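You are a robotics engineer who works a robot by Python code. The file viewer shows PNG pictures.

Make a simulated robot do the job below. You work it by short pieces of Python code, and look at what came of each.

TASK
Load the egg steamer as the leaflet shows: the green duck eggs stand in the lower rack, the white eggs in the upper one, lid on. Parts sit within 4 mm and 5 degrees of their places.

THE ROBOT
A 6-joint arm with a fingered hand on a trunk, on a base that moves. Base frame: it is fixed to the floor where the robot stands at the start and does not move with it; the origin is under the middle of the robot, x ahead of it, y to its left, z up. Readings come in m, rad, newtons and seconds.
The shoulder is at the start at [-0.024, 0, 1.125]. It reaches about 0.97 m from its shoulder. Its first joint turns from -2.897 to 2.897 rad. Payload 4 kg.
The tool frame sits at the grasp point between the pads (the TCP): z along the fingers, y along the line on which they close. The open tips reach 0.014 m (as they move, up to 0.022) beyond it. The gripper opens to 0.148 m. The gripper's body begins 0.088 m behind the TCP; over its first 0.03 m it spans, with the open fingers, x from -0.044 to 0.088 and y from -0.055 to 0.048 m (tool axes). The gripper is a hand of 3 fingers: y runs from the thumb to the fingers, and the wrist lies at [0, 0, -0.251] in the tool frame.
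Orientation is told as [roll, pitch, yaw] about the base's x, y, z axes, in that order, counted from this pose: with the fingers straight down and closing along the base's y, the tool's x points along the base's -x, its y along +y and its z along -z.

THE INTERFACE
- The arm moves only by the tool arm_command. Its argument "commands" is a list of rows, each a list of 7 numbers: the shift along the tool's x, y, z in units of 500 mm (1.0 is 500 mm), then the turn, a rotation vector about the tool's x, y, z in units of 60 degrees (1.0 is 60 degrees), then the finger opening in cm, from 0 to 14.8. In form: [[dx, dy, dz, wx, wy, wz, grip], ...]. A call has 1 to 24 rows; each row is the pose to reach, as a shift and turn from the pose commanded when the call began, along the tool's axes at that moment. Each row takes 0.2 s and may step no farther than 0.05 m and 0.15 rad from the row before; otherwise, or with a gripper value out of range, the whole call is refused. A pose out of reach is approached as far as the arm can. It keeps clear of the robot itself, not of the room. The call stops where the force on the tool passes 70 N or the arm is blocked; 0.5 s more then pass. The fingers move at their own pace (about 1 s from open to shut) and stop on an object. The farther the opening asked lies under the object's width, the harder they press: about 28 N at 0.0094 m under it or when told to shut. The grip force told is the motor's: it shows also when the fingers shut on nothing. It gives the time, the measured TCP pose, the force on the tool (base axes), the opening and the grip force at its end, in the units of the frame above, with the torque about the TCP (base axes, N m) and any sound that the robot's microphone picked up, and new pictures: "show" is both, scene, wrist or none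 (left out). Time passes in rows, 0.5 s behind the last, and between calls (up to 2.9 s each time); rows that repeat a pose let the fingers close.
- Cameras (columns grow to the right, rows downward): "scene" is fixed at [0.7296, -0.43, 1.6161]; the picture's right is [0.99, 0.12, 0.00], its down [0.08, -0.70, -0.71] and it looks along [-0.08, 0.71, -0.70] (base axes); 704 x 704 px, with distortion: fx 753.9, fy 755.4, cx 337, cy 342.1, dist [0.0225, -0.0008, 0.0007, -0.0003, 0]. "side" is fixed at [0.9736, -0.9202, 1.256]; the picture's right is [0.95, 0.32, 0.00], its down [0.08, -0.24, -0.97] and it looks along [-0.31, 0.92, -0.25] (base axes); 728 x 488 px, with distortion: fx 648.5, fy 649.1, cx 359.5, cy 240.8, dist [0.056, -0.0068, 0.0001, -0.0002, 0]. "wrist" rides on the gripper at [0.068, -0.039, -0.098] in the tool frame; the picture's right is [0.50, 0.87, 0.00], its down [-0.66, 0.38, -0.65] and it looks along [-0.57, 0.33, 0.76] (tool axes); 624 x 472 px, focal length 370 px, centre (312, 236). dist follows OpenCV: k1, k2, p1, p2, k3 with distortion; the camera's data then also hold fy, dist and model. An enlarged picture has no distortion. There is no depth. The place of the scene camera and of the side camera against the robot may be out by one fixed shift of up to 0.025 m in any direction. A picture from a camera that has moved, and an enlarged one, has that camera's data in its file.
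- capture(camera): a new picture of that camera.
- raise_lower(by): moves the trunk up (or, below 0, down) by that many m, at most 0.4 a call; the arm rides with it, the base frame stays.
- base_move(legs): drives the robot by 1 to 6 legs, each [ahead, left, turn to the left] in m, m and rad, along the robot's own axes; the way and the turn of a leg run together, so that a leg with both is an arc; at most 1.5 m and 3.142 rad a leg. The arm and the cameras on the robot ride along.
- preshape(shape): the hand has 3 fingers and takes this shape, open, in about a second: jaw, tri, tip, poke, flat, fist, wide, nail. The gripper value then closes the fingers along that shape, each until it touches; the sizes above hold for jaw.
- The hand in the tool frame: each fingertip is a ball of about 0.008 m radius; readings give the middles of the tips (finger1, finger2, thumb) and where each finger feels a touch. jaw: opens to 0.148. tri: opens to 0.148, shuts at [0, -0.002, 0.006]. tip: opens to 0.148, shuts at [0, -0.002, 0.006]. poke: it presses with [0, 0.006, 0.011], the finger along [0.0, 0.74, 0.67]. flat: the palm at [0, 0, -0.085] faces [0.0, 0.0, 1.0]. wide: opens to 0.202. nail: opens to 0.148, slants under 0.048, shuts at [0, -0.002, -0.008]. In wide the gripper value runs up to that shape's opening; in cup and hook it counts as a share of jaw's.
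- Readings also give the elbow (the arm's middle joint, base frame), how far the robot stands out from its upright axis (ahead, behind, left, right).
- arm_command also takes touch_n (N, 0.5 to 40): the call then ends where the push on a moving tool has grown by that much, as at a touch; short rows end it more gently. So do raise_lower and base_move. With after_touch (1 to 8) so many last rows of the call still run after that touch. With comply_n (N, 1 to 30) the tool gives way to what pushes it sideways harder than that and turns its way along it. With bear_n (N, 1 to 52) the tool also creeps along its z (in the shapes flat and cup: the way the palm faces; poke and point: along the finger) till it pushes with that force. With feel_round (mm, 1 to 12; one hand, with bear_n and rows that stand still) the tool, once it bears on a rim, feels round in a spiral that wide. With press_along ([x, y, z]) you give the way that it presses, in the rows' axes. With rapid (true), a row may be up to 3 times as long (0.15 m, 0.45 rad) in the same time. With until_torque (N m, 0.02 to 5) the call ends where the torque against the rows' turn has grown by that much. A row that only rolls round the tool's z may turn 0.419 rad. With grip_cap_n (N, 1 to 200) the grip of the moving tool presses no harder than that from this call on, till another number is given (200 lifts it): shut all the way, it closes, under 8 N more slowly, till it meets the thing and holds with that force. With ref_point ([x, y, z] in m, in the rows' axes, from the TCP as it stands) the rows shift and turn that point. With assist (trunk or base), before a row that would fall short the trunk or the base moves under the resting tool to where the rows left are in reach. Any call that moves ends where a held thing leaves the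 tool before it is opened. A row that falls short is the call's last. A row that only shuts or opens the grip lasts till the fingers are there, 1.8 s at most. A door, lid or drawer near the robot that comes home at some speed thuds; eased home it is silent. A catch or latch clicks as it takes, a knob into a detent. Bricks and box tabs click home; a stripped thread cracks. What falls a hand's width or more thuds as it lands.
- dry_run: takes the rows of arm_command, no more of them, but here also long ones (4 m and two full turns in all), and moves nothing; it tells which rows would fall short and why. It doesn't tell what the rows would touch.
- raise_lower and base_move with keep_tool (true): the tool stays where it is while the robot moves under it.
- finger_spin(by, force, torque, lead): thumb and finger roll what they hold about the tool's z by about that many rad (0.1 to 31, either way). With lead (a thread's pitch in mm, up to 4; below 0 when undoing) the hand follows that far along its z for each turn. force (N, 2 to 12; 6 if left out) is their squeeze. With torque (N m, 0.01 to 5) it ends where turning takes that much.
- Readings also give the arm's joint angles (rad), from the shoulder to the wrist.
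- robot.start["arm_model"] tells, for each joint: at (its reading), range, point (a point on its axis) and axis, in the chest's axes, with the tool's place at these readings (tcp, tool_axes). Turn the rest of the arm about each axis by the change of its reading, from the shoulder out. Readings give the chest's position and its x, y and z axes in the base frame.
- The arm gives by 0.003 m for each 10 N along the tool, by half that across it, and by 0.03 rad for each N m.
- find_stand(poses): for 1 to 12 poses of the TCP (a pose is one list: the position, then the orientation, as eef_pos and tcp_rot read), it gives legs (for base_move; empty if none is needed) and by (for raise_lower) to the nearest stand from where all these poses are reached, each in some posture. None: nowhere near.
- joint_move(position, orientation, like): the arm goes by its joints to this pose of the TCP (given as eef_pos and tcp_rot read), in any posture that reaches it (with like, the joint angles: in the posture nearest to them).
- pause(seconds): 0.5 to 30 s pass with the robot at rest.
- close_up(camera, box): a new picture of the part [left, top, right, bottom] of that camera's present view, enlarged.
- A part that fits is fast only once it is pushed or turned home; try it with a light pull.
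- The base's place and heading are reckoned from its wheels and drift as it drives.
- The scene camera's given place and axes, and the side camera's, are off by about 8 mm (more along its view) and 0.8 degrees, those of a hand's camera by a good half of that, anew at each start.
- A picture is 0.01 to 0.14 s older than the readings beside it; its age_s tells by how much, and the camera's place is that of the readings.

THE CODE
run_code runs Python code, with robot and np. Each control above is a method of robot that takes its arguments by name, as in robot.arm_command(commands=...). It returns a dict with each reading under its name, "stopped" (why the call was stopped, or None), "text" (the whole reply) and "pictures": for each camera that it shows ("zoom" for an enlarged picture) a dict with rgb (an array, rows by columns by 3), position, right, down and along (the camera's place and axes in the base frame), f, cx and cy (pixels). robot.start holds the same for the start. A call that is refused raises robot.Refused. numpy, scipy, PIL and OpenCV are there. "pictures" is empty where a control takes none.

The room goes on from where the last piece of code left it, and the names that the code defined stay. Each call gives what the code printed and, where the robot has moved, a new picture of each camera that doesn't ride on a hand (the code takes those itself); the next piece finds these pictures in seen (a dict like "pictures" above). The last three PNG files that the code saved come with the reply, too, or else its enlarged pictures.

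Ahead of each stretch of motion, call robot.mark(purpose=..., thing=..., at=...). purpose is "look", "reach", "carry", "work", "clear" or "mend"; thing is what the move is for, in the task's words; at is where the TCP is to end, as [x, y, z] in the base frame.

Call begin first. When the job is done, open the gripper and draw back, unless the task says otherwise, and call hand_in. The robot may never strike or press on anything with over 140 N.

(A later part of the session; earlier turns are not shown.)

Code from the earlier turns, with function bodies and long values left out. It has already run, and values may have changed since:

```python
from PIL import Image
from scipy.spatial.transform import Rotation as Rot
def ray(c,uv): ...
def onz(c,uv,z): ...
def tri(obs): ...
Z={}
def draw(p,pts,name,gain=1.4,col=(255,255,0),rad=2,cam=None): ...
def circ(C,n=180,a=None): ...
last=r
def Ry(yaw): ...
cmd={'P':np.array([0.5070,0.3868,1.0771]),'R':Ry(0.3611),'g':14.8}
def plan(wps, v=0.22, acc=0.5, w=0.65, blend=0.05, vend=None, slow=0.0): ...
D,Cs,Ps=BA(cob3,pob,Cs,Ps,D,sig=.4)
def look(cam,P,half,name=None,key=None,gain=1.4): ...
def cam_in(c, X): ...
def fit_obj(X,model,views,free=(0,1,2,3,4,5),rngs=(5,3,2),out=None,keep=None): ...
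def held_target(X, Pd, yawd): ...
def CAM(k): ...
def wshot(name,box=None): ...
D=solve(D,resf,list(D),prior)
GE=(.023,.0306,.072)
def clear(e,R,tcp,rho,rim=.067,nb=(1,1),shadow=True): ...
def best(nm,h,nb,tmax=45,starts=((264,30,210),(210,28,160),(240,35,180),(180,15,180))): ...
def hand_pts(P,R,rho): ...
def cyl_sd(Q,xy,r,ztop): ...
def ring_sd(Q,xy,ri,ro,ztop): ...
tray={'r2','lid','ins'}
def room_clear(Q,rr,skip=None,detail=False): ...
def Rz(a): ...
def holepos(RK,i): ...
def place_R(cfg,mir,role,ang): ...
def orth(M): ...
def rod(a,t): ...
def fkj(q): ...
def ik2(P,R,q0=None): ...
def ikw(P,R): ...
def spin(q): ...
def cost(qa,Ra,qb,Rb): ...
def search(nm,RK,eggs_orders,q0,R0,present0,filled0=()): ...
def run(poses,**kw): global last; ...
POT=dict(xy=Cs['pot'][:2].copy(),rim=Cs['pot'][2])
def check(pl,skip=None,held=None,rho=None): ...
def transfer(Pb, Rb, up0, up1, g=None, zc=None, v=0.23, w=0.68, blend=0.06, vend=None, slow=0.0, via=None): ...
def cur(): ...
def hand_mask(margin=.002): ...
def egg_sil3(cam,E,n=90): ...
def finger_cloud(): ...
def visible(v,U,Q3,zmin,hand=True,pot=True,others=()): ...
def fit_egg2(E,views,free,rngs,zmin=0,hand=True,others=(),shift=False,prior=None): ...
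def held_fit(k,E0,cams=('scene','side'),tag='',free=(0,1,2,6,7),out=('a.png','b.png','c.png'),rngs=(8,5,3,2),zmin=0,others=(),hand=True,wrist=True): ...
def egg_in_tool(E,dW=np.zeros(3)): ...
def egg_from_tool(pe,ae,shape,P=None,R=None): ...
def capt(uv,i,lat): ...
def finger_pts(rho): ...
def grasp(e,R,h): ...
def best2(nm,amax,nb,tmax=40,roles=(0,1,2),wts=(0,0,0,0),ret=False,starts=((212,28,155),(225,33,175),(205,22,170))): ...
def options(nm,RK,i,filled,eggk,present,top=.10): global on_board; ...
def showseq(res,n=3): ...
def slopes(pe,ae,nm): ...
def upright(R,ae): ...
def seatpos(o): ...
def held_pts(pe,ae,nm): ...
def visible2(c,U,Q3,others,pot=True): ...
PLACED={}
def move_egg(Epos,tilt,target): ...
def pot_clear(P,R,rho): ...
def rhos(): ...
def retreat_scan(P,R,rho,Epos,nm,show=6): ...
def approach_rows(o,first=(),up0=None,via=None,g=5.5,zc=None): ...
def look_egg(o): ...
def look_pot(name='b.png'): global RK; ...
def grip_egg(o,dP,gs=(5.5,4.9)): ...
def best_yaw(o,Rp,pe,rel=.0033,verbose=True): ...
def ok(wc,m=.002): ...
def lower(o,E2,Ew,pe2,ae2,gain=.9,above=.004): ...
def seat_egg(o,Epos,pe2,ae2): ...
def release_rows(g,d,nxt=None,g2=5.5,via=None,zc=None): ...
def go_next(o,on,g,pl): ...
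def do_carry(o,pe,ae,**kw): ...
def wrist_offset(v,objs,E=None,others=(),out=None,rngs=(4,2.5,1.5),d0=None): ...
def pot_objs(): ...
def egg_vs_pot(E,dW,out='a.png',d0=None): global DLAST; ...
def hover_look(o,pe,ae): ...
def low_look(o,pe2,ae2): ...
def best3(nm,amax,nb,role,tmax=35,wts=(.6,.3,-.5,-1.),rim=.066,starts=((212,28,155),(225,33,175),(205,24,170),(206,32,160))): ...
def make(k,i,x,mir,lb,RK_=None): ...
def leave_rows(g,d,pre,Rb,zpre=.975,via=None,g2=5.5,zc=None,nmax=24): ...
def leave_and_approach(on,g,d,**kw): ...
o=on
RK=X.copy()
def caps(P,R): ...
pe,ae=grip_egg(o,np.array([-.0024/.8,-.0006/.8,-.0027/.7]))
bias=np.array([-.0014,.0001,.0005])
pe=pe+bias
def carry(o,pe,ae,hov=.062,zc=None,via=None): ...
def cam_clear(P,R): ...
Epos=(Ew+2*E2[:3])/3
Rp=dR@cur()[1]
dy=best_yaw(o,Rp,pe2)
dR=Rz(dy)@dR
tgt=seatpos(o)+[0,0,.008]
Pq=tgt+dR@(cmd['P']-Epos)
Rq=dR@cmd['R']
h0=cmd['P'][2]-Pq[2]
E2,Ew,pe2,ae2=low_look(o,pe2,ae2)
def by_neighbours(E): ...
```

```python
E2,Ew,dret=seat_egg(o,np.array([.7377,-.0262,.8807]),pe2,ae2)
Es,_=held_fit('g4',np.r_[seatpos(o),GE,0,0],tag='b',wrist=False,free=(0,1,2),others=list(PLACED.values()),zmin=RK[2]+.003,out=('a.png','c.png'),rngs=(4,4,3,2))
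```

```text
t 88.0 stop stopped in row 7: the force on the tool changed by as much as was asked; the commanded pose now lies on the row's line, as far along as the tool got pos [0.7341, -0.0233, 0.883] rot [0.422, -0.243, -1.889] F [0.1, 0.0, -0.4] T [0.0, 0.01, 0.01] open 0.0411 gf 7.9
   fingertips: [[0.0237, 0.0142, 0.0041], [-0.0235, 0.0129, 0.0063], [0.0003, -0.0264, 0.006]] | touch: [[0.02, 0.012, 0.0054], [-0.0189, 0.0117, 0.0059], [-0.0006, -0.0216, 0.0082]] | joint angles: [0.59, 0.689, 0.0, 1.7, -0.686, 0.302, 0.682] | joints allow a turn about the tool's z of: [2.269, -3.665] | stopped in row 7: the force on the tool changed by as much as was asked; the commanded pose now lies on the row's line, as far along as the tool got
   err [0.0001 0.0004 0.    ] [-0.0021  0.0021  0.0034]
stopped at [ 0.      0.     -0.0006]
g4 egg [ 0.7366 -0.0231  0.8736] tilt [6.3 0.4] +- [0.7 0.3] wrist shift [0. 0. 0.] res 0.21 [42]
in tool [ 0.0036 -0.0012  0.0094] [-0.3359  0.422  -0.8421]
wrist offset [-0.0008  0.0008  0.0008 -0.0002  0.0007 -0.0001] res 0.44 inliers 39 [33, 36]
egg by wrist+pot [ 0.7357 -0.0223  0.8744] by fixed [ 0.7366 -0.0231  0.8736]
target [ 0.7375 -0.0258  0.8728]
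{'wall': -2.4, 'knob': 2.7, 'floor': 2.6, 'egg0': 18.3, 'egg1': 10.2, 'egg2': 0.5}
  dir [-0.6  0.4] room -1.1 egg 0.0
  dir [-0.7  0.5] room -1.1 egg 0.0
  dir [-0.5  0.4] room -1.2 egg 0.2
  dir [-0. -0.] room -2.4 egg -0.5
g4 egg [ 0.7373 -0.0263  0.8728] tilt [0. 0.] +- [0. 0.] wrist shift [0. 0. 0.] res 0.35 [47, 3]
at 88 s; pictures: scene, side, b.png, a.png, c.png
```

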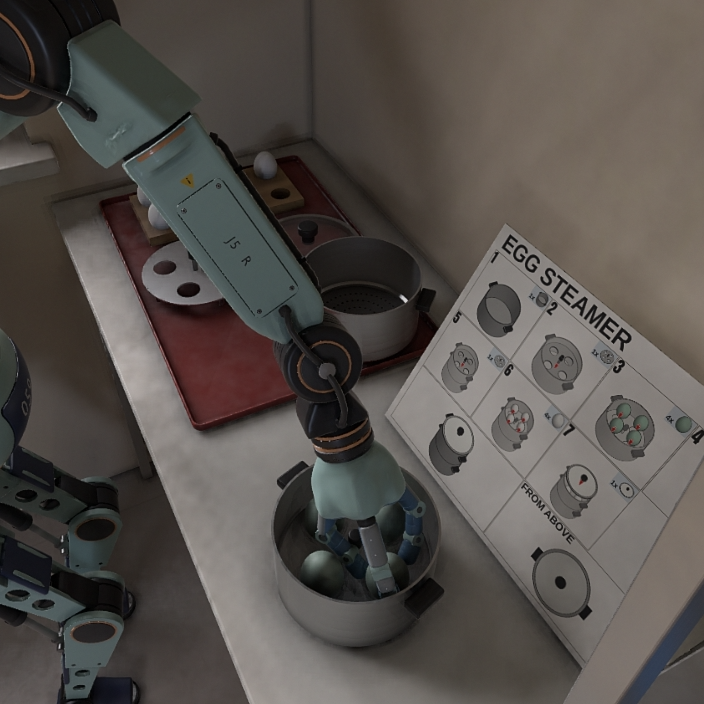

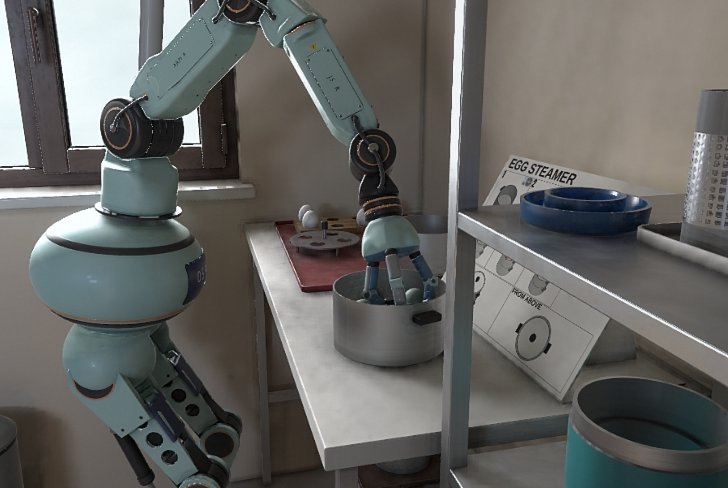

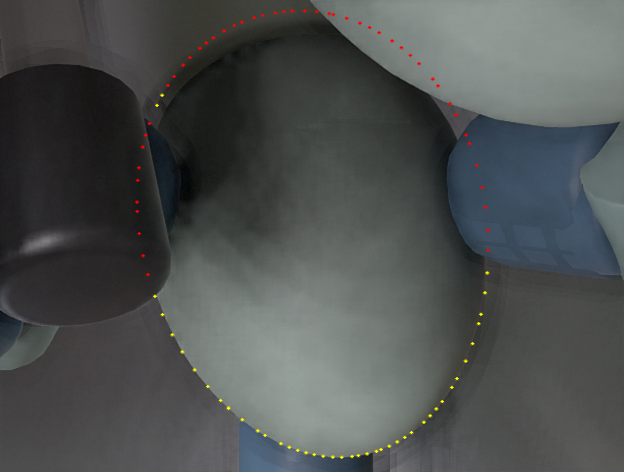

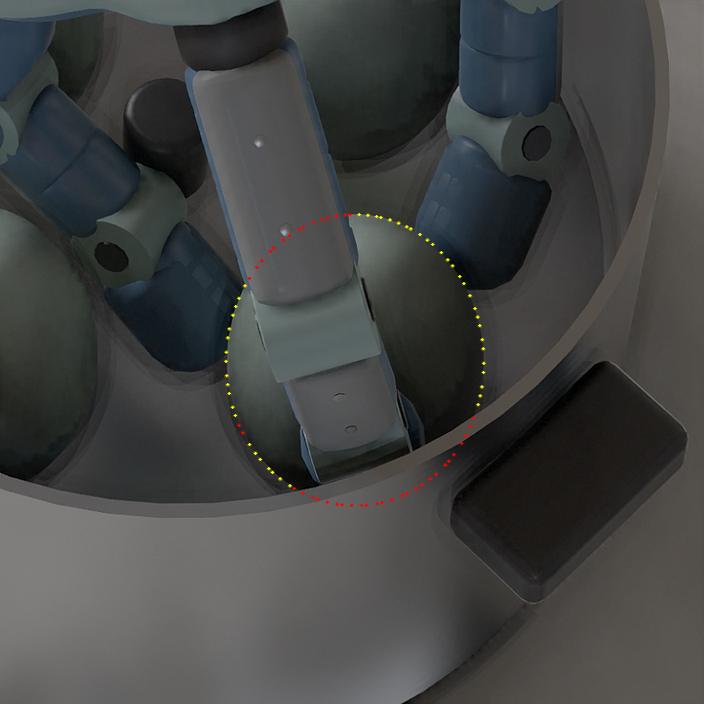

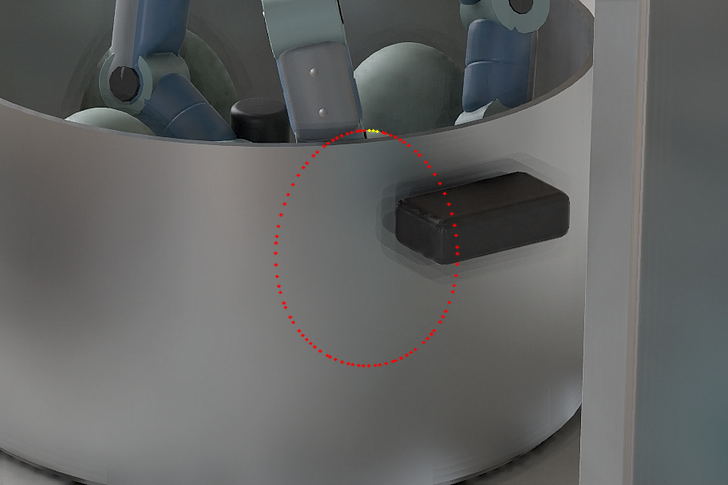

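```python
R=cur()[1]; pe_=np.array([.002,-.0002,.0109]); ro=np.array([.0315,.0305,.031])
print(pot_clear(seatpos(o)-R@pe_,R,ro)); dret=retreat_scan(seatpos(o)-R@pe_,R,ro,seatpos(o),'g',5)
print('handles',onz(CAM('s_ins'),[(46,240),(88,180),(640,385),(667,317)],.9065),onz(CAM('s_pot'),[(562,584),(648,497),(77,119),(163,58)],.9026))
a=onz(CAM('s_ins'),[(46,240),(88,180),(640,385),(667,317)],.9065); d=a[2:].mean(0)-a[:2].mean(0); YI=np.degrees(np.arctan2(d[1],d[0]))
a=onz(CAM('s_pot'),[(562,584),(648,497),(77,119),(163,58)],.9026); d=a[:2].mean(0)-a[2:].mean(0); YP=np.degrees(np.arctan2(d[1],d[0])); print(YI,YP)
RI=Ry(np.radians(-95)); preI=np.r_[Cs['ins'][:2],.965]
PLACED[3]=np.r_[seatpos(o),GE,0,0]
pl=leave_rows(4.6,dret,preI,RI,zpre=.995,g2=12.2); tray.discard('ins'); wc=check(pl); tray.add('ins')
print([(round(float(p[0][2]),3),p[2]) for p in pl])
```

```text
{'wall': 0.3, 'knob': 1.4, 'floor': 3.4, 'egg0': 16.5, 'egg1': 8.8, 'egg2': 1.9}
  dir [-0.2  0.1] room 0.7 egg 0.7
  dir [-0.3  0.1] room 0.7 egg 0.6
  dir [-0.1  0.1] room 0.6 egg 0.7
  dir [-0.2 -0. ] room 0.5 egg 0.6
  dir [-0.1 -0. ] room 0.4 egg 0.6
  dir [-0. -0.] room 0.3 egg 0.3
handles [[0.556  0.4133 0.9065]
 [0.5652 0.4486 0.9065]
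 [0.7656 0.3636 0.9065]
 [0.7736 0.3997 0.9065]] [[ 0.77   -0.0793  0.9026]
 [ 0.7936 -0.0498  0.9026]
 [ 0.6061  0.0596  0.9026]
 [ 0.6302  0.0873  0.9026]]
-13.26263472899149 -40.148003656079986
rows 16 step 0.044 turn 0.062 dq [0.07 0.08 0.   0.06 0.1  0.08 0.11] J6min 0.30 J7 0.39 0.68 q end [-0.04  0.58  0.    1.48 -0.01  0.95  0.49]
   near {'board': 13, 'pot': 0}
[(0.885, 4.6), (0.89, 4.6), (0.903, 4.6), (0.936, 4.6), (0.977, 12.2), (0.989, 12.2), (0.99, 12.2), (0.991, 12.2), (0.991, 12.2), (0.992, 12.2), (0.993, 12.2), (0.993, 12.2), (0.994, 12.2), (0.994, 12.2), (0.978, 12.2), (0.965, 12.2)]
at 88 s; pictures: none, as the robot has not moved
```

```python
def leave_rows(g,d,pre,Rb,zpre=.975,via=None,g2=5.5,zc=None,nmax=24,first=(.002,.007)):
    P0,R0=cmd['P'].copy(),cmd['R']; d=np.array(d,float)
    off=lambda s:np.r_[d[:2]*min(s,.027),s]
    rows=[(P0+off(s),R0,g) for s in first]; P1=rows[-1][0]; keep=dict(cmd); cmd.update(P=P1)
    zc=zc or max(POT['rim']+.07,.985); xy=(P0+off(.027))[:2]
    wps=[(np.r_[xy,max(P1[2]+.01,P0[2]+.027)],R0,None),(np.r_[xy,zc],R0,None)]+(via or [])+[(np.r_[pre[:2],zpre],Rb,None),(pre,Rb,None)]
    for v in (.22,.23,.238,.245):
        pl=plan(wps,v=v,w=v*3,blend=[.008,.045]+[.1]*len(via or [])+[.04])
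        if len(pl)+len(first)<=nmax: break
    cmd.update(keep)
    return rows+[(P,R,g if (P[2]<POT['rim']+.055 and np.linalg.norm(P[:2]-POT['xy'])<.13) else g2) for P,R,_ in pl]
pl=leave_rows(4.6,[-.15,.08,1],preI,RI,zpre=.995,g2=12.2,first=(.002,.006,.012,.02)); tray.discard('ins'); wc=check(pl); tray.add('ins')
Pt=seatpos(o)-cur()[1]@pe_-cmd['P']
for P,R,g in pl[:7]: print(pot_clear(P+Pt,R,ro))
robot.mark(purpose='clear',thing='green duck egg',at=(cmd['P']+[0,0,.08]).tolist())
run([(cmd['P'],cmd['R'],4.6)])
robot.mark(purpose='reach',thing='steamer insert',at=[.6642,.4065,.908])
r=run(pl); X=look_pot()
t='w%.1f'%last['t']; wshot(t); wshot(t)
objs=[(np.r_[Cs['ins'][:3],.0858],1),(Cs['ins'],0)]
POT_=dict(POT); POT.update(xy=Cs['ins'][:2],rim=Cs['ins'][2]); dI=wrist_offset(t,objs,out='a.png'); POT.update(POT_)
print('state-cmd',cur()[0]-cmd['P'])
```

```text
rows 18 step 0.043 turn 0.058 dq [0.07 0.07 0.   0.06 0.09 0.08 0.1 ] J6min 0.30 J7 0.39 0.68 q end [-0.04  0.58  0.    1.48 -0.01  0.95  0.49]
   near {'board': 13, 'pot': 0}
{'wall': 0.6, 'knob': 1.2, 'floor': 5.3, 'egg0': 17.3, 'egg1': 9.4, 'egg2': 2.2, 'egg3': 1.2}
{'wall': 1.2, 'knob': 1.2, 'floor': 9.3, 'egg0': 18.1, 'egg1': 11.2, 'egg2': 2.2, 'egg3': 1.9}
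{'wall': 2.1, 'knob': 1.2, 'floor': 15.3, 'egg0': 19.0, 'egg1': 14.3, 'egg2': 2.7, 'egg3': 3.4}
{'wall': 3.4, 'knob': 1.4, 'floor': 23.3, 'egg0': 21.0, 'egg1': 19.3, 'egg2': 4.4, 'egg3': 6.3}
{'wall': 7.8, 'knob': 4.0, 'floor': 35.8, 'egg0': 26.6, 'egg1': 28.6, 'egg2': 9.1, 'egg3': 11.7}
{'wall': 28.3, 'knob': 28.6, 'floor': 68.2, 'egg0': 48.0, 'egg1': 50.7, 'egg2': 30.0, 'egg3': 31.9}
{'wall': 57.9, 'knob': 62.2, 'floor': 104.7, 'egg0': 69.4, 'egg1': 67.6, 'egg2': 65.6, 'egg3': 67.7}
t 88.8 stop None pos [0.7341, -0.0234, 0.883] rot [0.422, -0.243, -1.889] F [-0.2, 0.0, 0.0] T [-0.02, -0.02, -0.07] open 0.045 gf 0.0
   mean force: [-0.21, 0.31, 0.64] | fingertips: [[0.0262, 0.0148, 0.0045], [-0.0256, 0.0149, 0.0066], [-0.0003, -0.0296, 0.0056]] | joint angles: [0.59, 0.689, 0.0, 1.7, -0.686, 0.302, 0.682] | joints allow a turn about the tool's z of: [2.269, -3.665]
   err [0.0001 0.0003 0.    ] [-0.0021  0.0021  0.0034]
t 92.8 stop None pos [0.6632, 0.4068, 0.9674] rot [-0.001, 0.003, -1.659] F [0.4, -0.1, 0.3] T [0.0, 0.02, -0.01] open 0.1188 gf 0.1
   fingertips: [[0.0596, 0.035, 0.006], [-0.0605, 0.0346, 0.006], [0.0004, -0.0684, 0.0062]] | joint angles: [-0.044, 0.574, 0.0, 1.478, -0.007, 0.956, 0.499] | joints allow a turn about the tool's z of: [2.443, -3.491]
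   err [-0.001   0.0003  0.0024] [ 0.0031  0.0007 -0.0009]
rim [0.6996 0.0045] 0.21
 egg 0 [0.7304 0.0427 0.8731] tilt [ 0.5 -1. ] [0.3 0.3] 0.07 72
 egg 1 [0.6617 0.036  0.8728] tilt [-0.   0.3] [0.2 0.3] 0.08 68
 egg 2 [ 0.6684 -0.0327  0.8728] tilt [-0.1 -0.5] [0.5 0.4] 0.11 57
 egg 3 [ 0.7373 -0.0262  0.8728] tilt [ 0.5 -1.6] [0.4 0.4] 0.14 60
wrist offset [-0.0004  0.0002 -0.0004 -0.0009 -0.0024 -0.    ] res 0.09 inliers 170 [86, 84]
state-cmd [-0.0003  0.0004  0.0026]
at 93 s; pictures: scene, side, b.png, a.png
```

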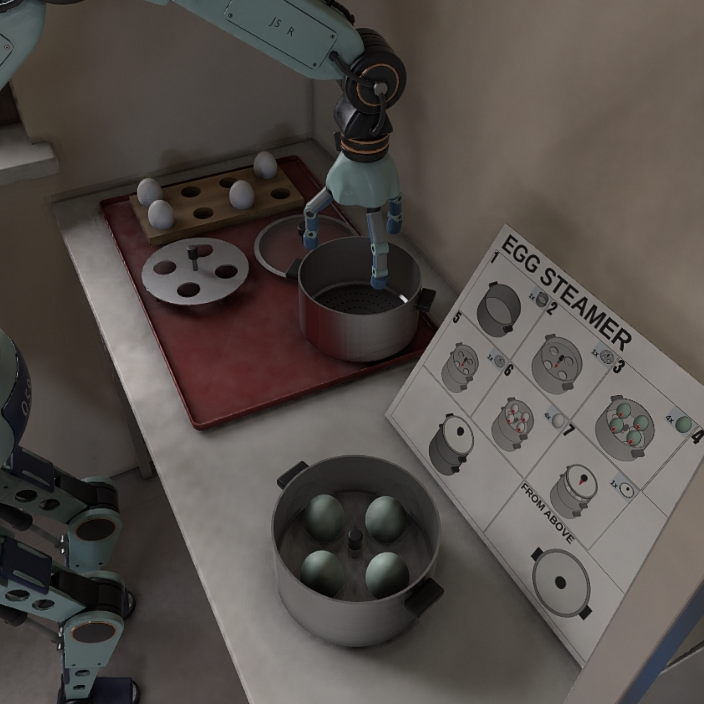

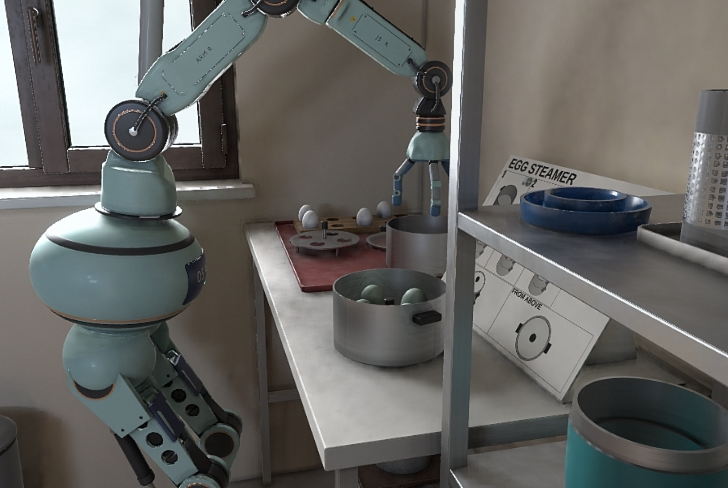

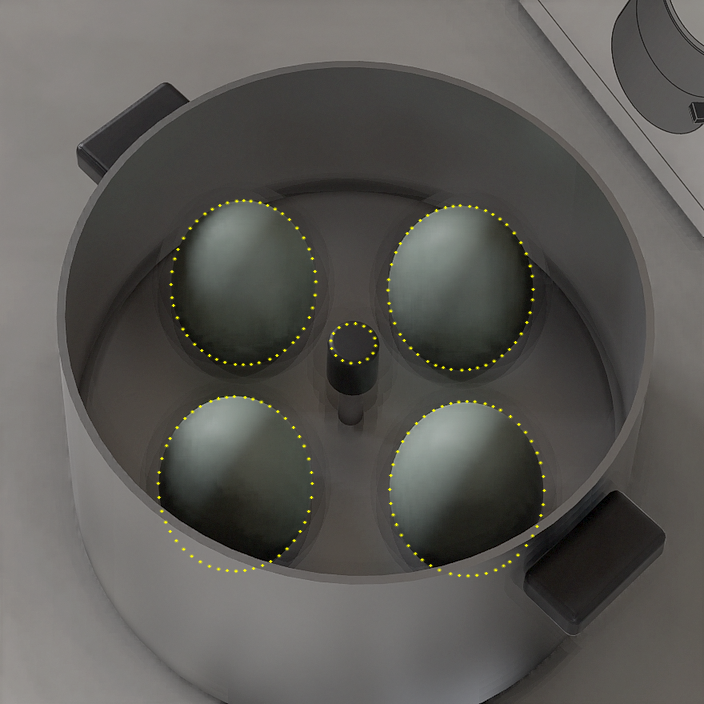

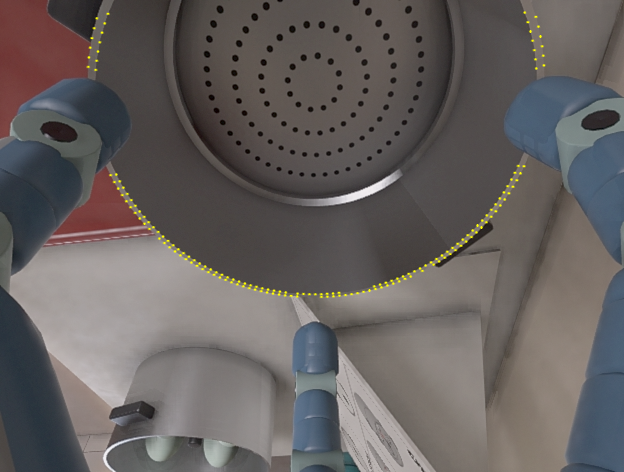

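```python
GI=np.r_[Cs['ins'][:2]+[.0006,-.0005],.9055]
robot.mark(purpose='reach',thing='steamer insert',at=GI.tolist())
pl=[(P,R,12.2) for P,R,_ in plan([(GI,RI,None)],v=.08,acc=.3)]+[(GI,RI,14.8)]*3
r=run(pl,grip_cap_n=30)
def ins_model(): return [np.array([0,0,0,.0883]),np.array([0,0,0,.0858])]
def fit_ins(X0,tag='',free=(0,1,2,3,4),out=('a.png','b.png'),rngs=(5,3,2)):
    t='%.1f'%last['t']+tag; look('scene',X0[:3]-[0,0,.04],105,key='s'+t); look('side',X0[:3]-[0,0,.05],90,key='d'+t)
    def keep(v,c,C,e):
        cw=CAM(v); Q3=onz(cw,e,X0[2]); Q,rr=finger_cloud(); d=ray(cw,e); rel=Q-cw['position']; tt=d@rel.T; dd=np.sqrt(np.maximum((rel**2).sum(1)-tt*tt,0))
        return ~((dd<rr+.003)&(tt<np.linalg.norm(Q3-cw['position'],axis=1)[:,None]+.01)).any(1)
    return fit_obj(X0,ins_model(),['s'+t,'d'+t],free=free,rngs=rngs,out=out,keep=keep)
XI=fit_ins(np.r_[Cs['ins'][:3],0,0,np.radians(YI)],rngs=(2,1.5))
wshot('wI'); Image.fromarray(Z['wI']['rgb']).save('c.png')
```

```text
t 95.3 stop None pos [0.6655, 0.4068, 0.9075] rot [0.001, 0.003, -1.659] F [1.6, 0.6, 1.4] T [0.0, 0.01, -0.04] open 0.1466 gf 0.1
   mean force: [0.48, 0.31, 0.86] | fingertips: [[0.0682, 0.0389, 0.0071], [-0.0682, 0.0389, 0.0078], [0.0, -0.079, 0.0067]] | touch: [[0.0746, 0.0439, 0.007], [-0.0747, 0.0423, 0.0059], [-0.0007, -0.0871, 0.0061]] | joint angles: [-0.042, 0.661, 0.0, 1.506, -0.005, 0.84, 0.496] | joints allow a turn about the tool's z of: [2.443, -3.491]
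   err [0.0007 0.0008 0.002 ] [ 0.0029 -0.0013 -0.0009]
Traceback (most recent call last):
  File "code80", line 10, in keep
    cw=CAM(v); Q3=onz(cw,e,X0[2]); Q,rr=finger_cloud(); d=ray(cw,e); rel=Q-cw['position']; tt=d@rel.T; dd=np.sqrt(np.maximum((rel**2).sum(1)-tt*tt,0))
                                        ~~~~~~~~~~~~^^
  File "code39", line 9, in finger_cloud
    P,R=cur(); rhos=[np.array(f)@u for f,u in zip(last['fingertips'],FD)]; Qs=[];rs=[]
        ~~~^^
  File "code37", line 3, in cur
    s='t%.1f'%last['t']; return spose(s,D)
                                ~~~~~^^^^^
  File "code30", line 13, in spose
    P,R=ST[s]['P'],ST[s]['R']; d=D.get('n'+s)
        ~~^^^
KeyError: 't95.3'
at 95 s; pictures: scene, side, 232_zoom.png, 233_zoom.png
```

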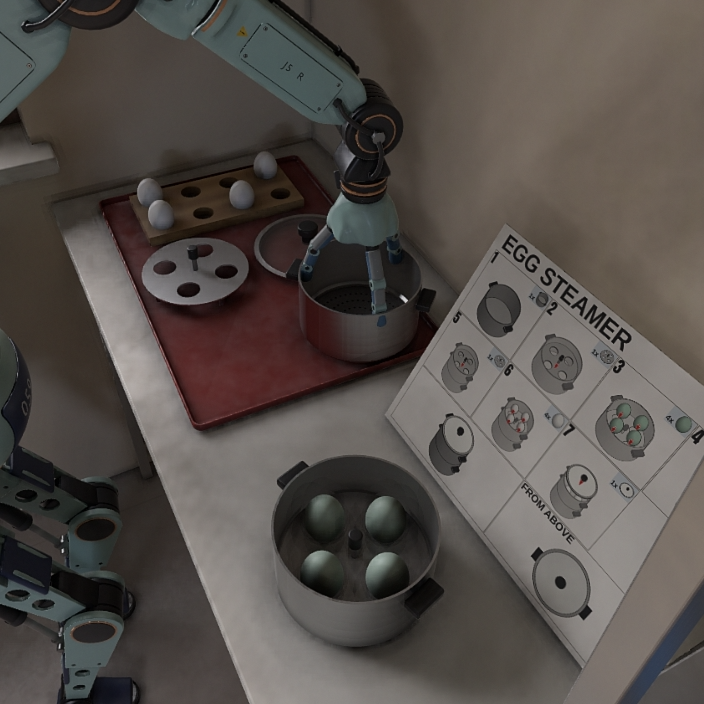

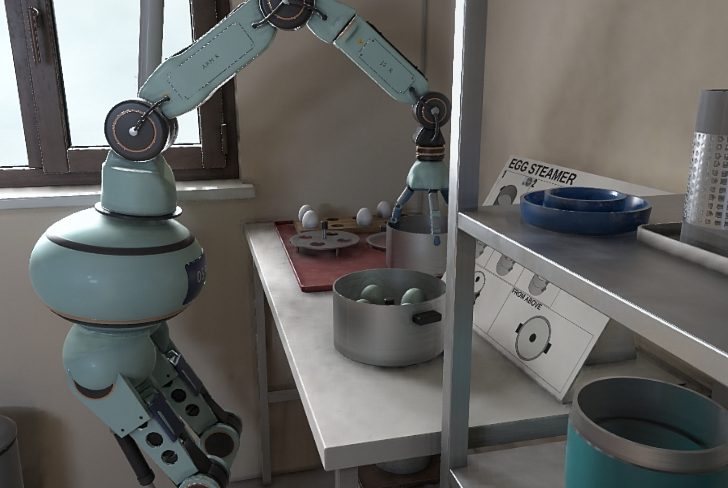

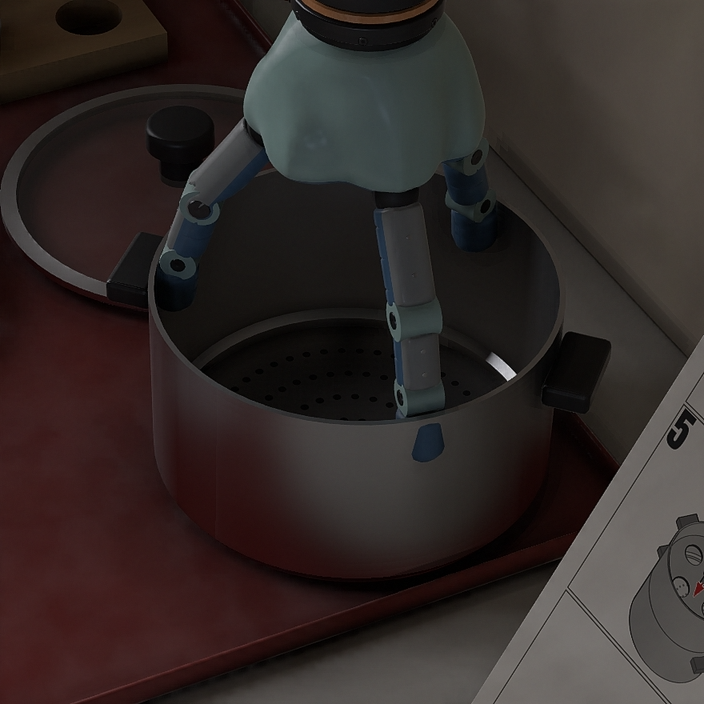

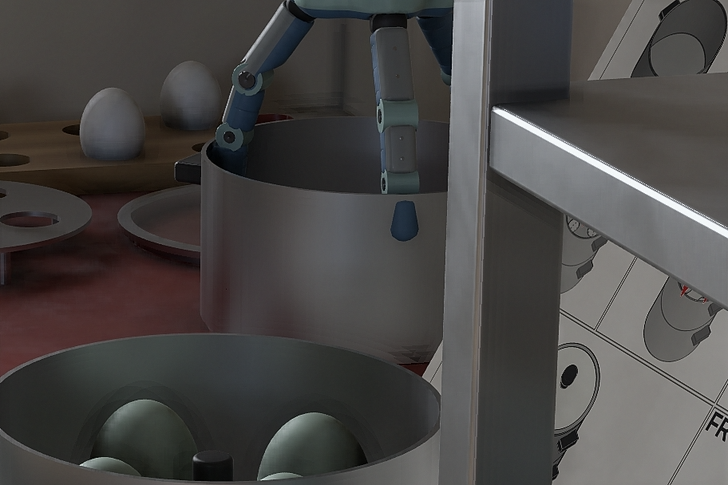

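```python
wshot('wI0')
XI=fit_ins(np.r_[Cs['ins'][:3],0,0,np.radians(YI)],rngs=(2,1.5),out=None); P95,R95=cur(); print(R95.T@(XI[:3]-P95))
robot.mark(purpose='carry',thing='steamer insert',at=[.6996,.0045,.992])
r=run([(GI+[0,0,z],RI,14.8) for z in (.002,.006,.010,.010,.010)])
wshot('wI1'); XI1=fit_ins(XI+[0,0,.009,0,0,0],rngs=(6,3,1.5)); P,R=cur(); print(R.T@(XI1[:3]-P))
look('side',XI1[:3]-[.05,0,.09],61,'c.png');
```

```text
fit [0.6645 0.4061 0.9226] tilt deg [0.1  0.02] yaw -13.26 res 0.12 266
[-0.0001 -0.0007 -0.0142]
t 96.8 stop None pos [0.6645, 0.4063, 0.9155] rot [0.001, 0.002, -1.661] F [0.2, -0.3, -2.4] T [0.0, 0.01, 0.02] open 0.146 gf 0.1
   mean force: [0.18, -0.12, -3.12] | fingertips: [[0.068, 0.0409, 0.0072], [-0.0683, 0.0408, 0.007], [0.0005, -0.0769, 0.0073]] | touch: [[0.074, 0.045, 0.0074], [-0.0752, 0.0445, 0.0063], [0.0007, -0.0855, 0.006]] | joint angles: [-0.042, 0.648, 0.0, 1.504, -0.005, 0.855, 0.496] | joints allow a turn about the tool's z of: [2.443, -3.491]
   err [-0.0003  0.0003  0.    ] [ 0.0019 -0.0012 -0.0029]
fit [0.666  0.4059 0.9305] tilt deg [-0.13 -0.56] yaw -13.26 res 0.15 294
[-0.0005  0.0005 -0.0146]
at 97 s; pictures: scene, side, a.png, b.png, c.png
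```

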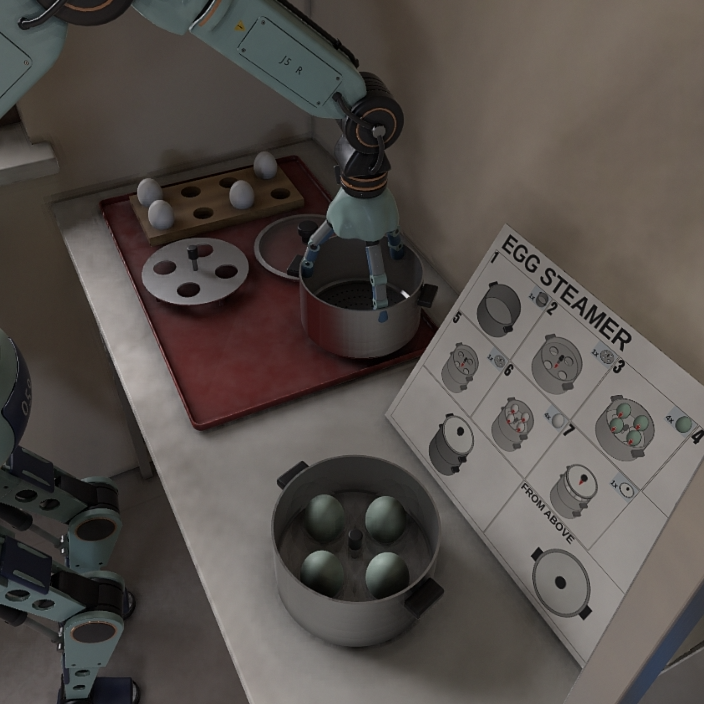

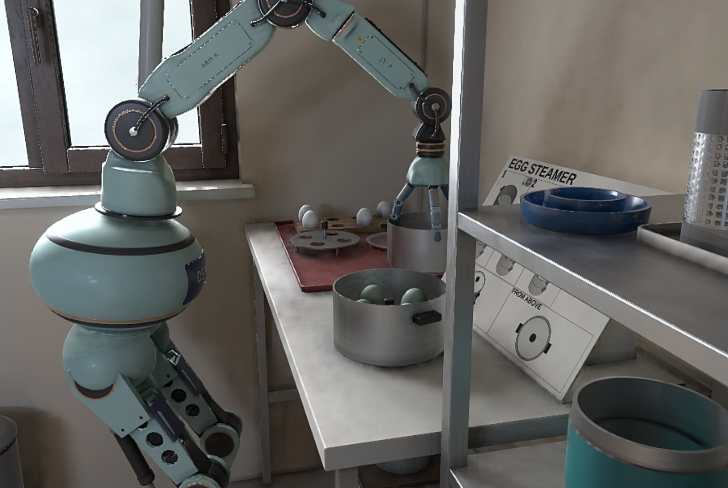

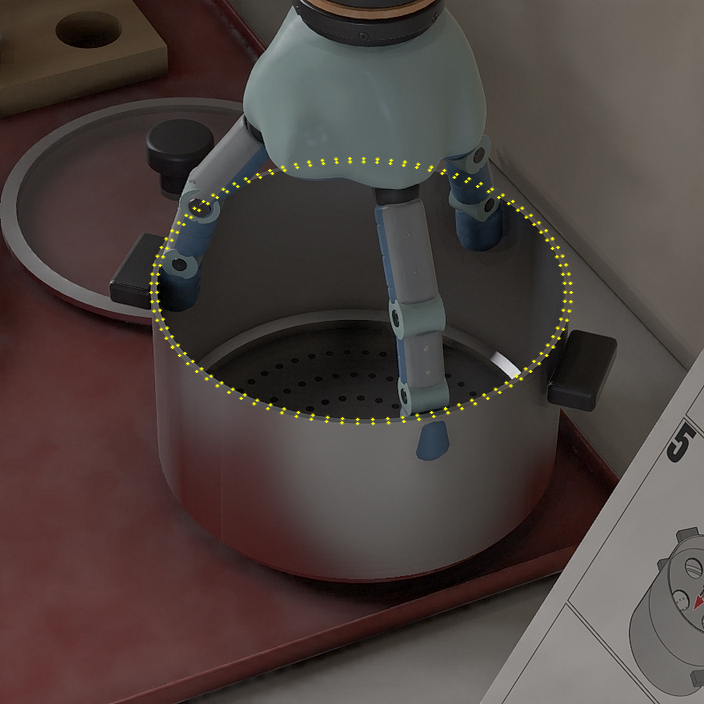

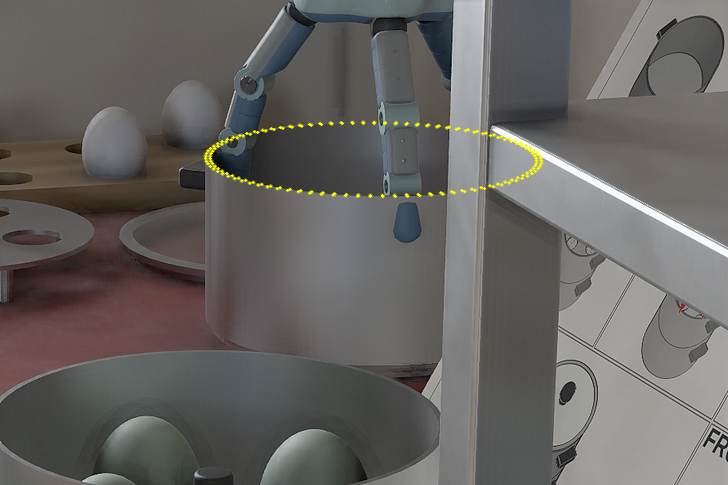

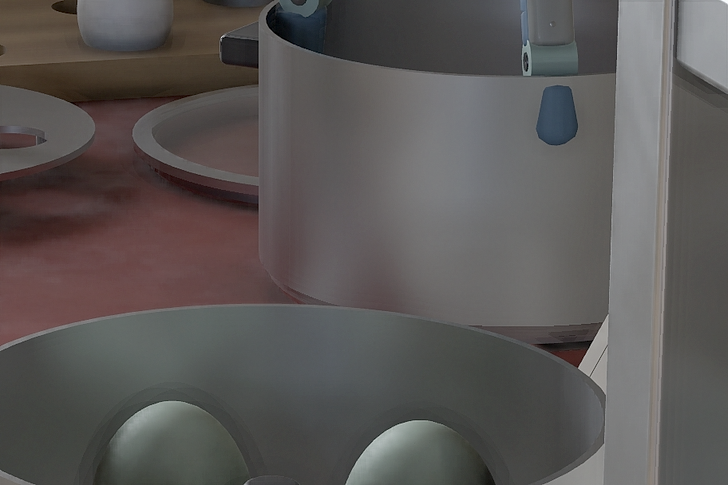

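```python
P,R=cur(); a=np.linspace(0,2*np.pi,48,endpoint=False)
W=[XI1[:3]+[.0883*np.cos(x),.0883*np.sin(x),z] for x in a for z in (0,-.045,-.097)]
W+=[XI1[:3]+Rz(YI)@[s*.11,y,-.02] for s in (-1,1) for y in (-.02,.02)]
heldI=((np.array(W)-P)@R,np.full(len(W),.001))
RI2=Rz(YP-YI)@RI; off=Rz(YP-YI)@(cmd['P']-XI1[:3]); HI=np.r_[POT['xy'],POT['rim']+.0975+.012]+off
pl=[(P,R,14.8) for P,R,_ in plan([(np.r_[cmd['P'][:2]-[.01,0],1.02],RI,None),([.635,.22,1.024],Rz((YP-YI)*.5)@RI,None),(HI+[0,0,.012],RI2,None),(HI,RI2,None)],v=.14,acc=.2,blend=[.06,.1,.012])]
tray.discard('ins'); wc=check(pl,held=heldI); ok(wc,.008)
r=run(pl)
wshot('wI2'); P,R=cur(); XI2=fit_ins(np.r_[P+R@[-.0005,.0005,-.0146],0,0,np.radians(YP)],rngs=(6,3,1.5),out=None); print(R.T@(XI2[:3]-P),POT)
t='%.1f'%last['t']
pts=np.concatenate([circ(np.r_[XI2[:3],.0883],60),circ(np.r_[POT['xy'],POT['rim'],.0884],60)])
draw(Z['s'+t],pts,'a.png',cam=CAM('s'+t),rad=1)
look('side',np.r_[POT['xy'],.95],85,'b.png',key='dI2'); look('scene',np.r_[POT['xy']+[.05,-.06],.95],70,'c.png',key='sI2');
```

```text
rows 21 step 0.028 turn 0.045 dq [0.06 0.05 0.   0.06 0.01 0.05 0.03] J6min 0.85 J7 0.19 0.5 q end [0.69 0.59 0.   1.36 0.09 1.09 0.19]
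   near {'board': -7, 'pot': 11}
t 101.5 stop None pos [0.6984, 0.0037, 1.0128] rot [-0.007, 0.004, -2.13] F [-0.3, 0.4, -3.6] T [-0.02, 0.02, 0.0] open 0.1404 gf 0.0
   fingertips: [[0.0689, 0.0378, 0.007], [-0.0712, 0.0391, 0.0042], [0.0002, -0.0749, 0.0069]] | touch: [[0.0749, 0.0437, 0.0062], [-0.078, 0.0421, -0.0082], [0.0019, -0.0827, 0.0003]] | joint angles: [0.689, 0.586, 0.0, 1.363, 0.099, 1.096, 0.19] | joints allow a turn about the tool's z of: [2.793, -3.142]
   err [-0.0003 -0.0014 -0.0001] [ 0.0071  0.0038 -0.0027]
fit [0.699  0.0014 1.0255] tilt deg [-1.51  0.77] yaw -40.15 res 0.17 332
[-0.0018  0.0017 -0.013 ] {'xy': array([0.6996, 0.0045]), 'rim': np.float64(0.9184448069621082)}
at 102 s; pictures: scene, side, a.png, b.png, c.png
```

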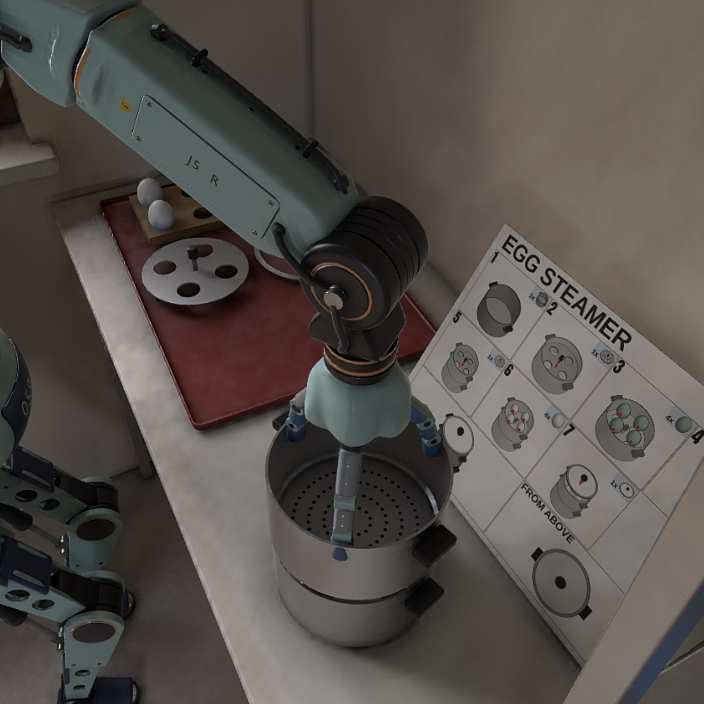

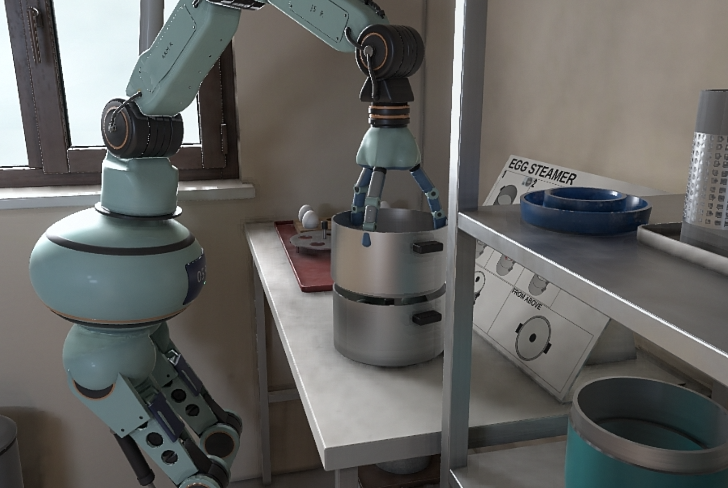

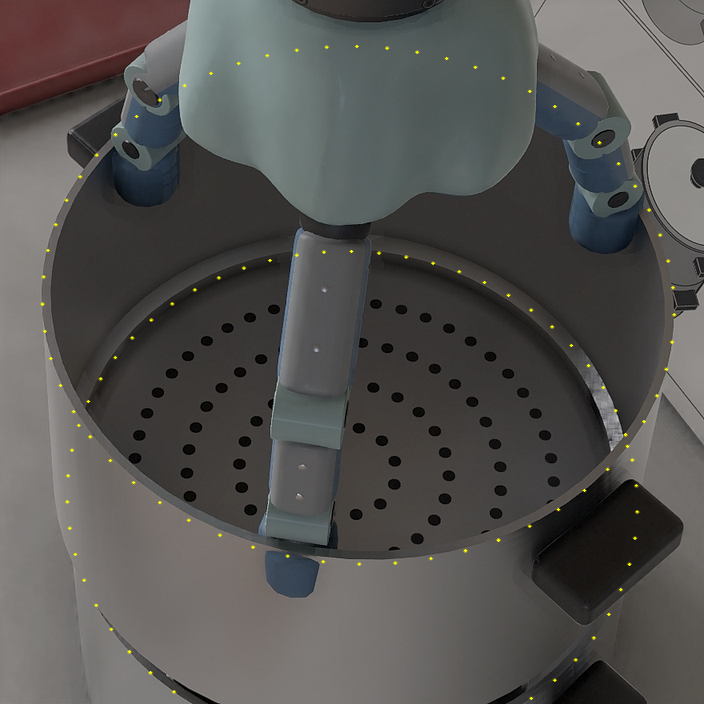

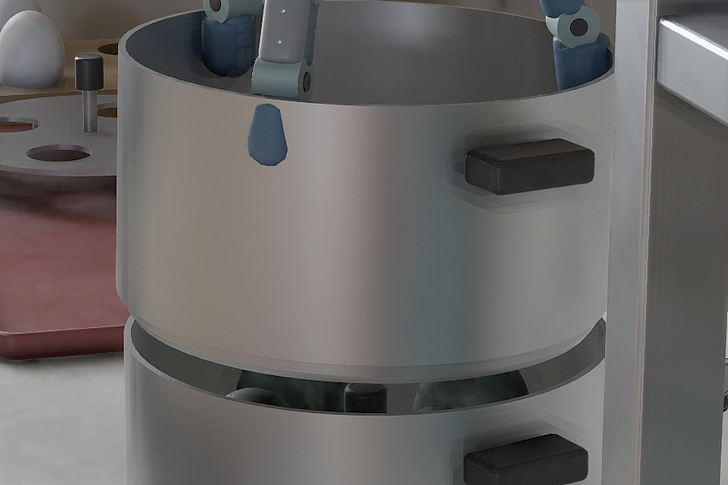

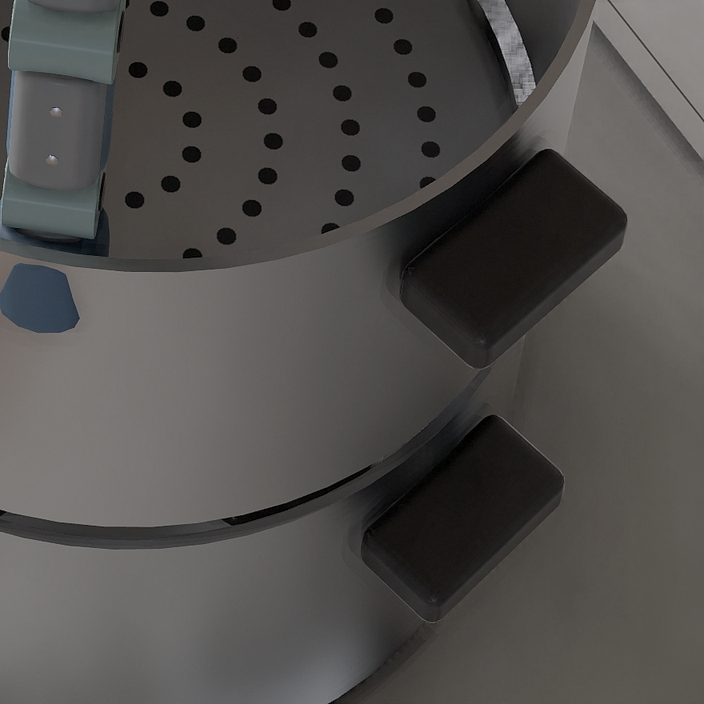

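```python
hi=[tri([(CAM('sI2'),a),(CAM('dI2'),b)]) for a,b in (((487,345),(500,168)),((625,222),(593,152)))]
hp=[tri([(CAM('sI2'),a),(CAM('dI2'),b)]) for a,b in (((438,602),(497,461)),((562,482),(587,447)))]
print(hi,hp)
Ro=Rot.from_rotvec([XI2[3],XI2[4],0]); mi=Ro.inv().apply((hi[0][0]+hi[1][0])/2-XI2[:3]); mp=(hp[0][0]+hp[1][0])/2-np.r_[POT['xy'],POT['rim']]
yi=np.degrees(np.arctan2(mi[1],mi[0])); yp=np.degrees(np.arctan2(mp[1],mp[0])); print(mi,mp,yi,yp)
c=cam_in(CAM('dI2'),XI2)
for nm,uv in (('body bottom',(360,366)),('step bottom',(360,384)),('left body',(117,270)),('left step',(136,322))):
    d=ray(c,uv)[0]; p=c['position']; s=-(p[:2]@d[:2])/(d[:2]@d[:2]); cl=p+d*s; print(nm,'closest r',np.linalg.norm(cl[:2]).round(4),'z',cl[2].round(4),[(z,np.linalg.norm(onz(c,uv,z)[0,:2]).round(4)) for z in (-.087,-.089,-.091,-.096,-.098)])
look('side',np.r_[POT['xy']-[.07,.02],.93],61,'a.png',key='dI3')
draw(Z['dI3'],np.concatenate([circ([0,0,-.089,.0883],120),circ([0,0,-.0972,.0845],120)]),'b.png',cam=cam_in(CAM('dI3'),XI2),rad=1)
```

```text
[(array([ 0.7699, -0.0834,  1.0083]), [0.00023425671675652765, 0.00023425671675642614]), (array([ 0.7937, -0.0563,  1.0086]), [0.00015455757166300943, 0.00015455757166319122])] [(array([ 0.7702, -0.0812,  0.9077]), [0.00020053750641114287, 0.00020053750641135505]), (array([ 0.7937, -0.0519,  0.9048]), [0.00036752765516300065, 0.0003675276551631146])]
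[ 0.0831 -0.0708 -0.0178] [ 0.0823 -0.0711 -0.0122] -40.41744407809835 -40.80554443284408
body bottom closest r 0.0019 z -0.1198 [(-0.087, np.float64(0.0989)), (-0.089, np.float64(0.0928)), (-0.091, np.float64(0.0868)), (-0.096, np.float64(0.0718)), (-0.098, np.float64(0.0658))]
step bottom closest r 0.0021 z -0.1267 [(-0.087, np.float64(0.117)), (-0.089, np.float64(0.1111)), (-0.091, np.float64(0.1053)), (-0.096, np.float64(0.0905)), (-0.098, np.float64(0.0846))]
left body closest r 0.0866 z -0.0841 [(-0.087, np.float64(0.0872)), (-0.089, np.float64(0.0882)), (-0.091, np.float64(0.0897)), (-0.096, np.float64(0.0954)), (-0.098, np.float64(0.0985))]
left step closest r 0.0796 z -0.1038 [(-0.087, np.float64(0.0957)), (-0.089, np.float64(0.0924)), (-0.091, np.float64(0.0893)), (-0.096, np.float64(0.0834)), (-0.098, np.float64(0.0817))]
at 102 s; pictures: a.png, b.png
```

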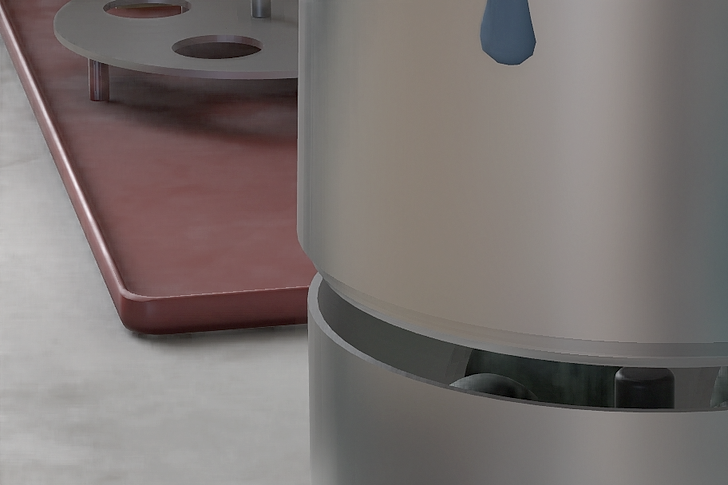

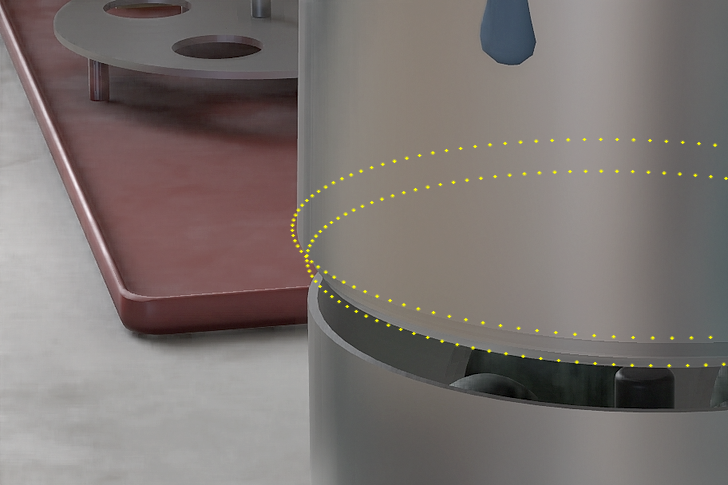

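```python
Xc=XI2.copy(); Xc[3:5]*=.85; Xc[5]=np.radians(YP+.2)
Pd,Rd=held_target(Xc,np.r_[POT['xy'],POT['rim']+.098+.003],np.radians(YP)); print(Pd-cmd['P'])
r=run([(P,R,14.8) for P,R,_ in plan([(Pd,Rd,None)],v=.03,acc=.1)])
wshot('wI3'); XI3=fit_ins(np.r_[POT['xy'],POT['rim']+.101,0,0,np.radians(YP)],rngs=(6,3,1.5),out=None)
print('foot',XI3[:3]+Rot.from_rotvec([XI3[3],XI3[4],0]).apply([0,0,-.098]),POT)
look('side',np.r_[POT['xy'],.95],85,key='dI4'); look('scene',np.r_[POT['xy'],.96],110,key='sI4')
pts=np.concatenate([circ([0,0,0,.0883],80),circ([0,0,-.0905,.0883],80)])
draw(Z['dI4'],pts,'a.png',cam=cam_in(CAM('dI4'),XI3),rad=1); draw(Z['sI4'],pts,'b.png',cam=cam_in(CAM('sI4'),XI3),rad=1)
```

```text
[ 0.0008  0.0034 -0.006 ]
t 103.4 stop None pos [0.6988, 0.0082, 1.0052] rot [-0.005, 0.023, -2.131] F [-0.4, -0.5, -3.6] T [0.0, 0.01, 0.02] open 0.1445 gf 0.1
   fingertips: [[0.0696, 0.0408, 0.0063], [-0.0701, 0.0411, 0.0067], [0.0, -0.073, 0.0074]] | touch: [[0.0756, 0.0441, 0.0064], [-0.0778, 0.0441, 0.0061], [0.0016, -0.0811, -0.0056]] | joint angles: [0.691, 0.59, 0.0, 1.379, 0.124, 1.075, 0.176] | joints allow a turn about the tool's z of: [2.793, -3.142]
   err [-0.0007 -0.0003 -0.0018] [-0.0002  0.0035 -0.0001]
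fit [0.7012 0.0043 1.0176] tilt deg [-0.08  0.53] yaw -40.15 res 0.14 316
foot [0.7003 0.0042 0.9196] {'xy': array([0.6996, 0.0045]), 'rim': np.float64(0.9184448069621082)}
at 103 s; pictures: scene, side, a.png, b.png
```

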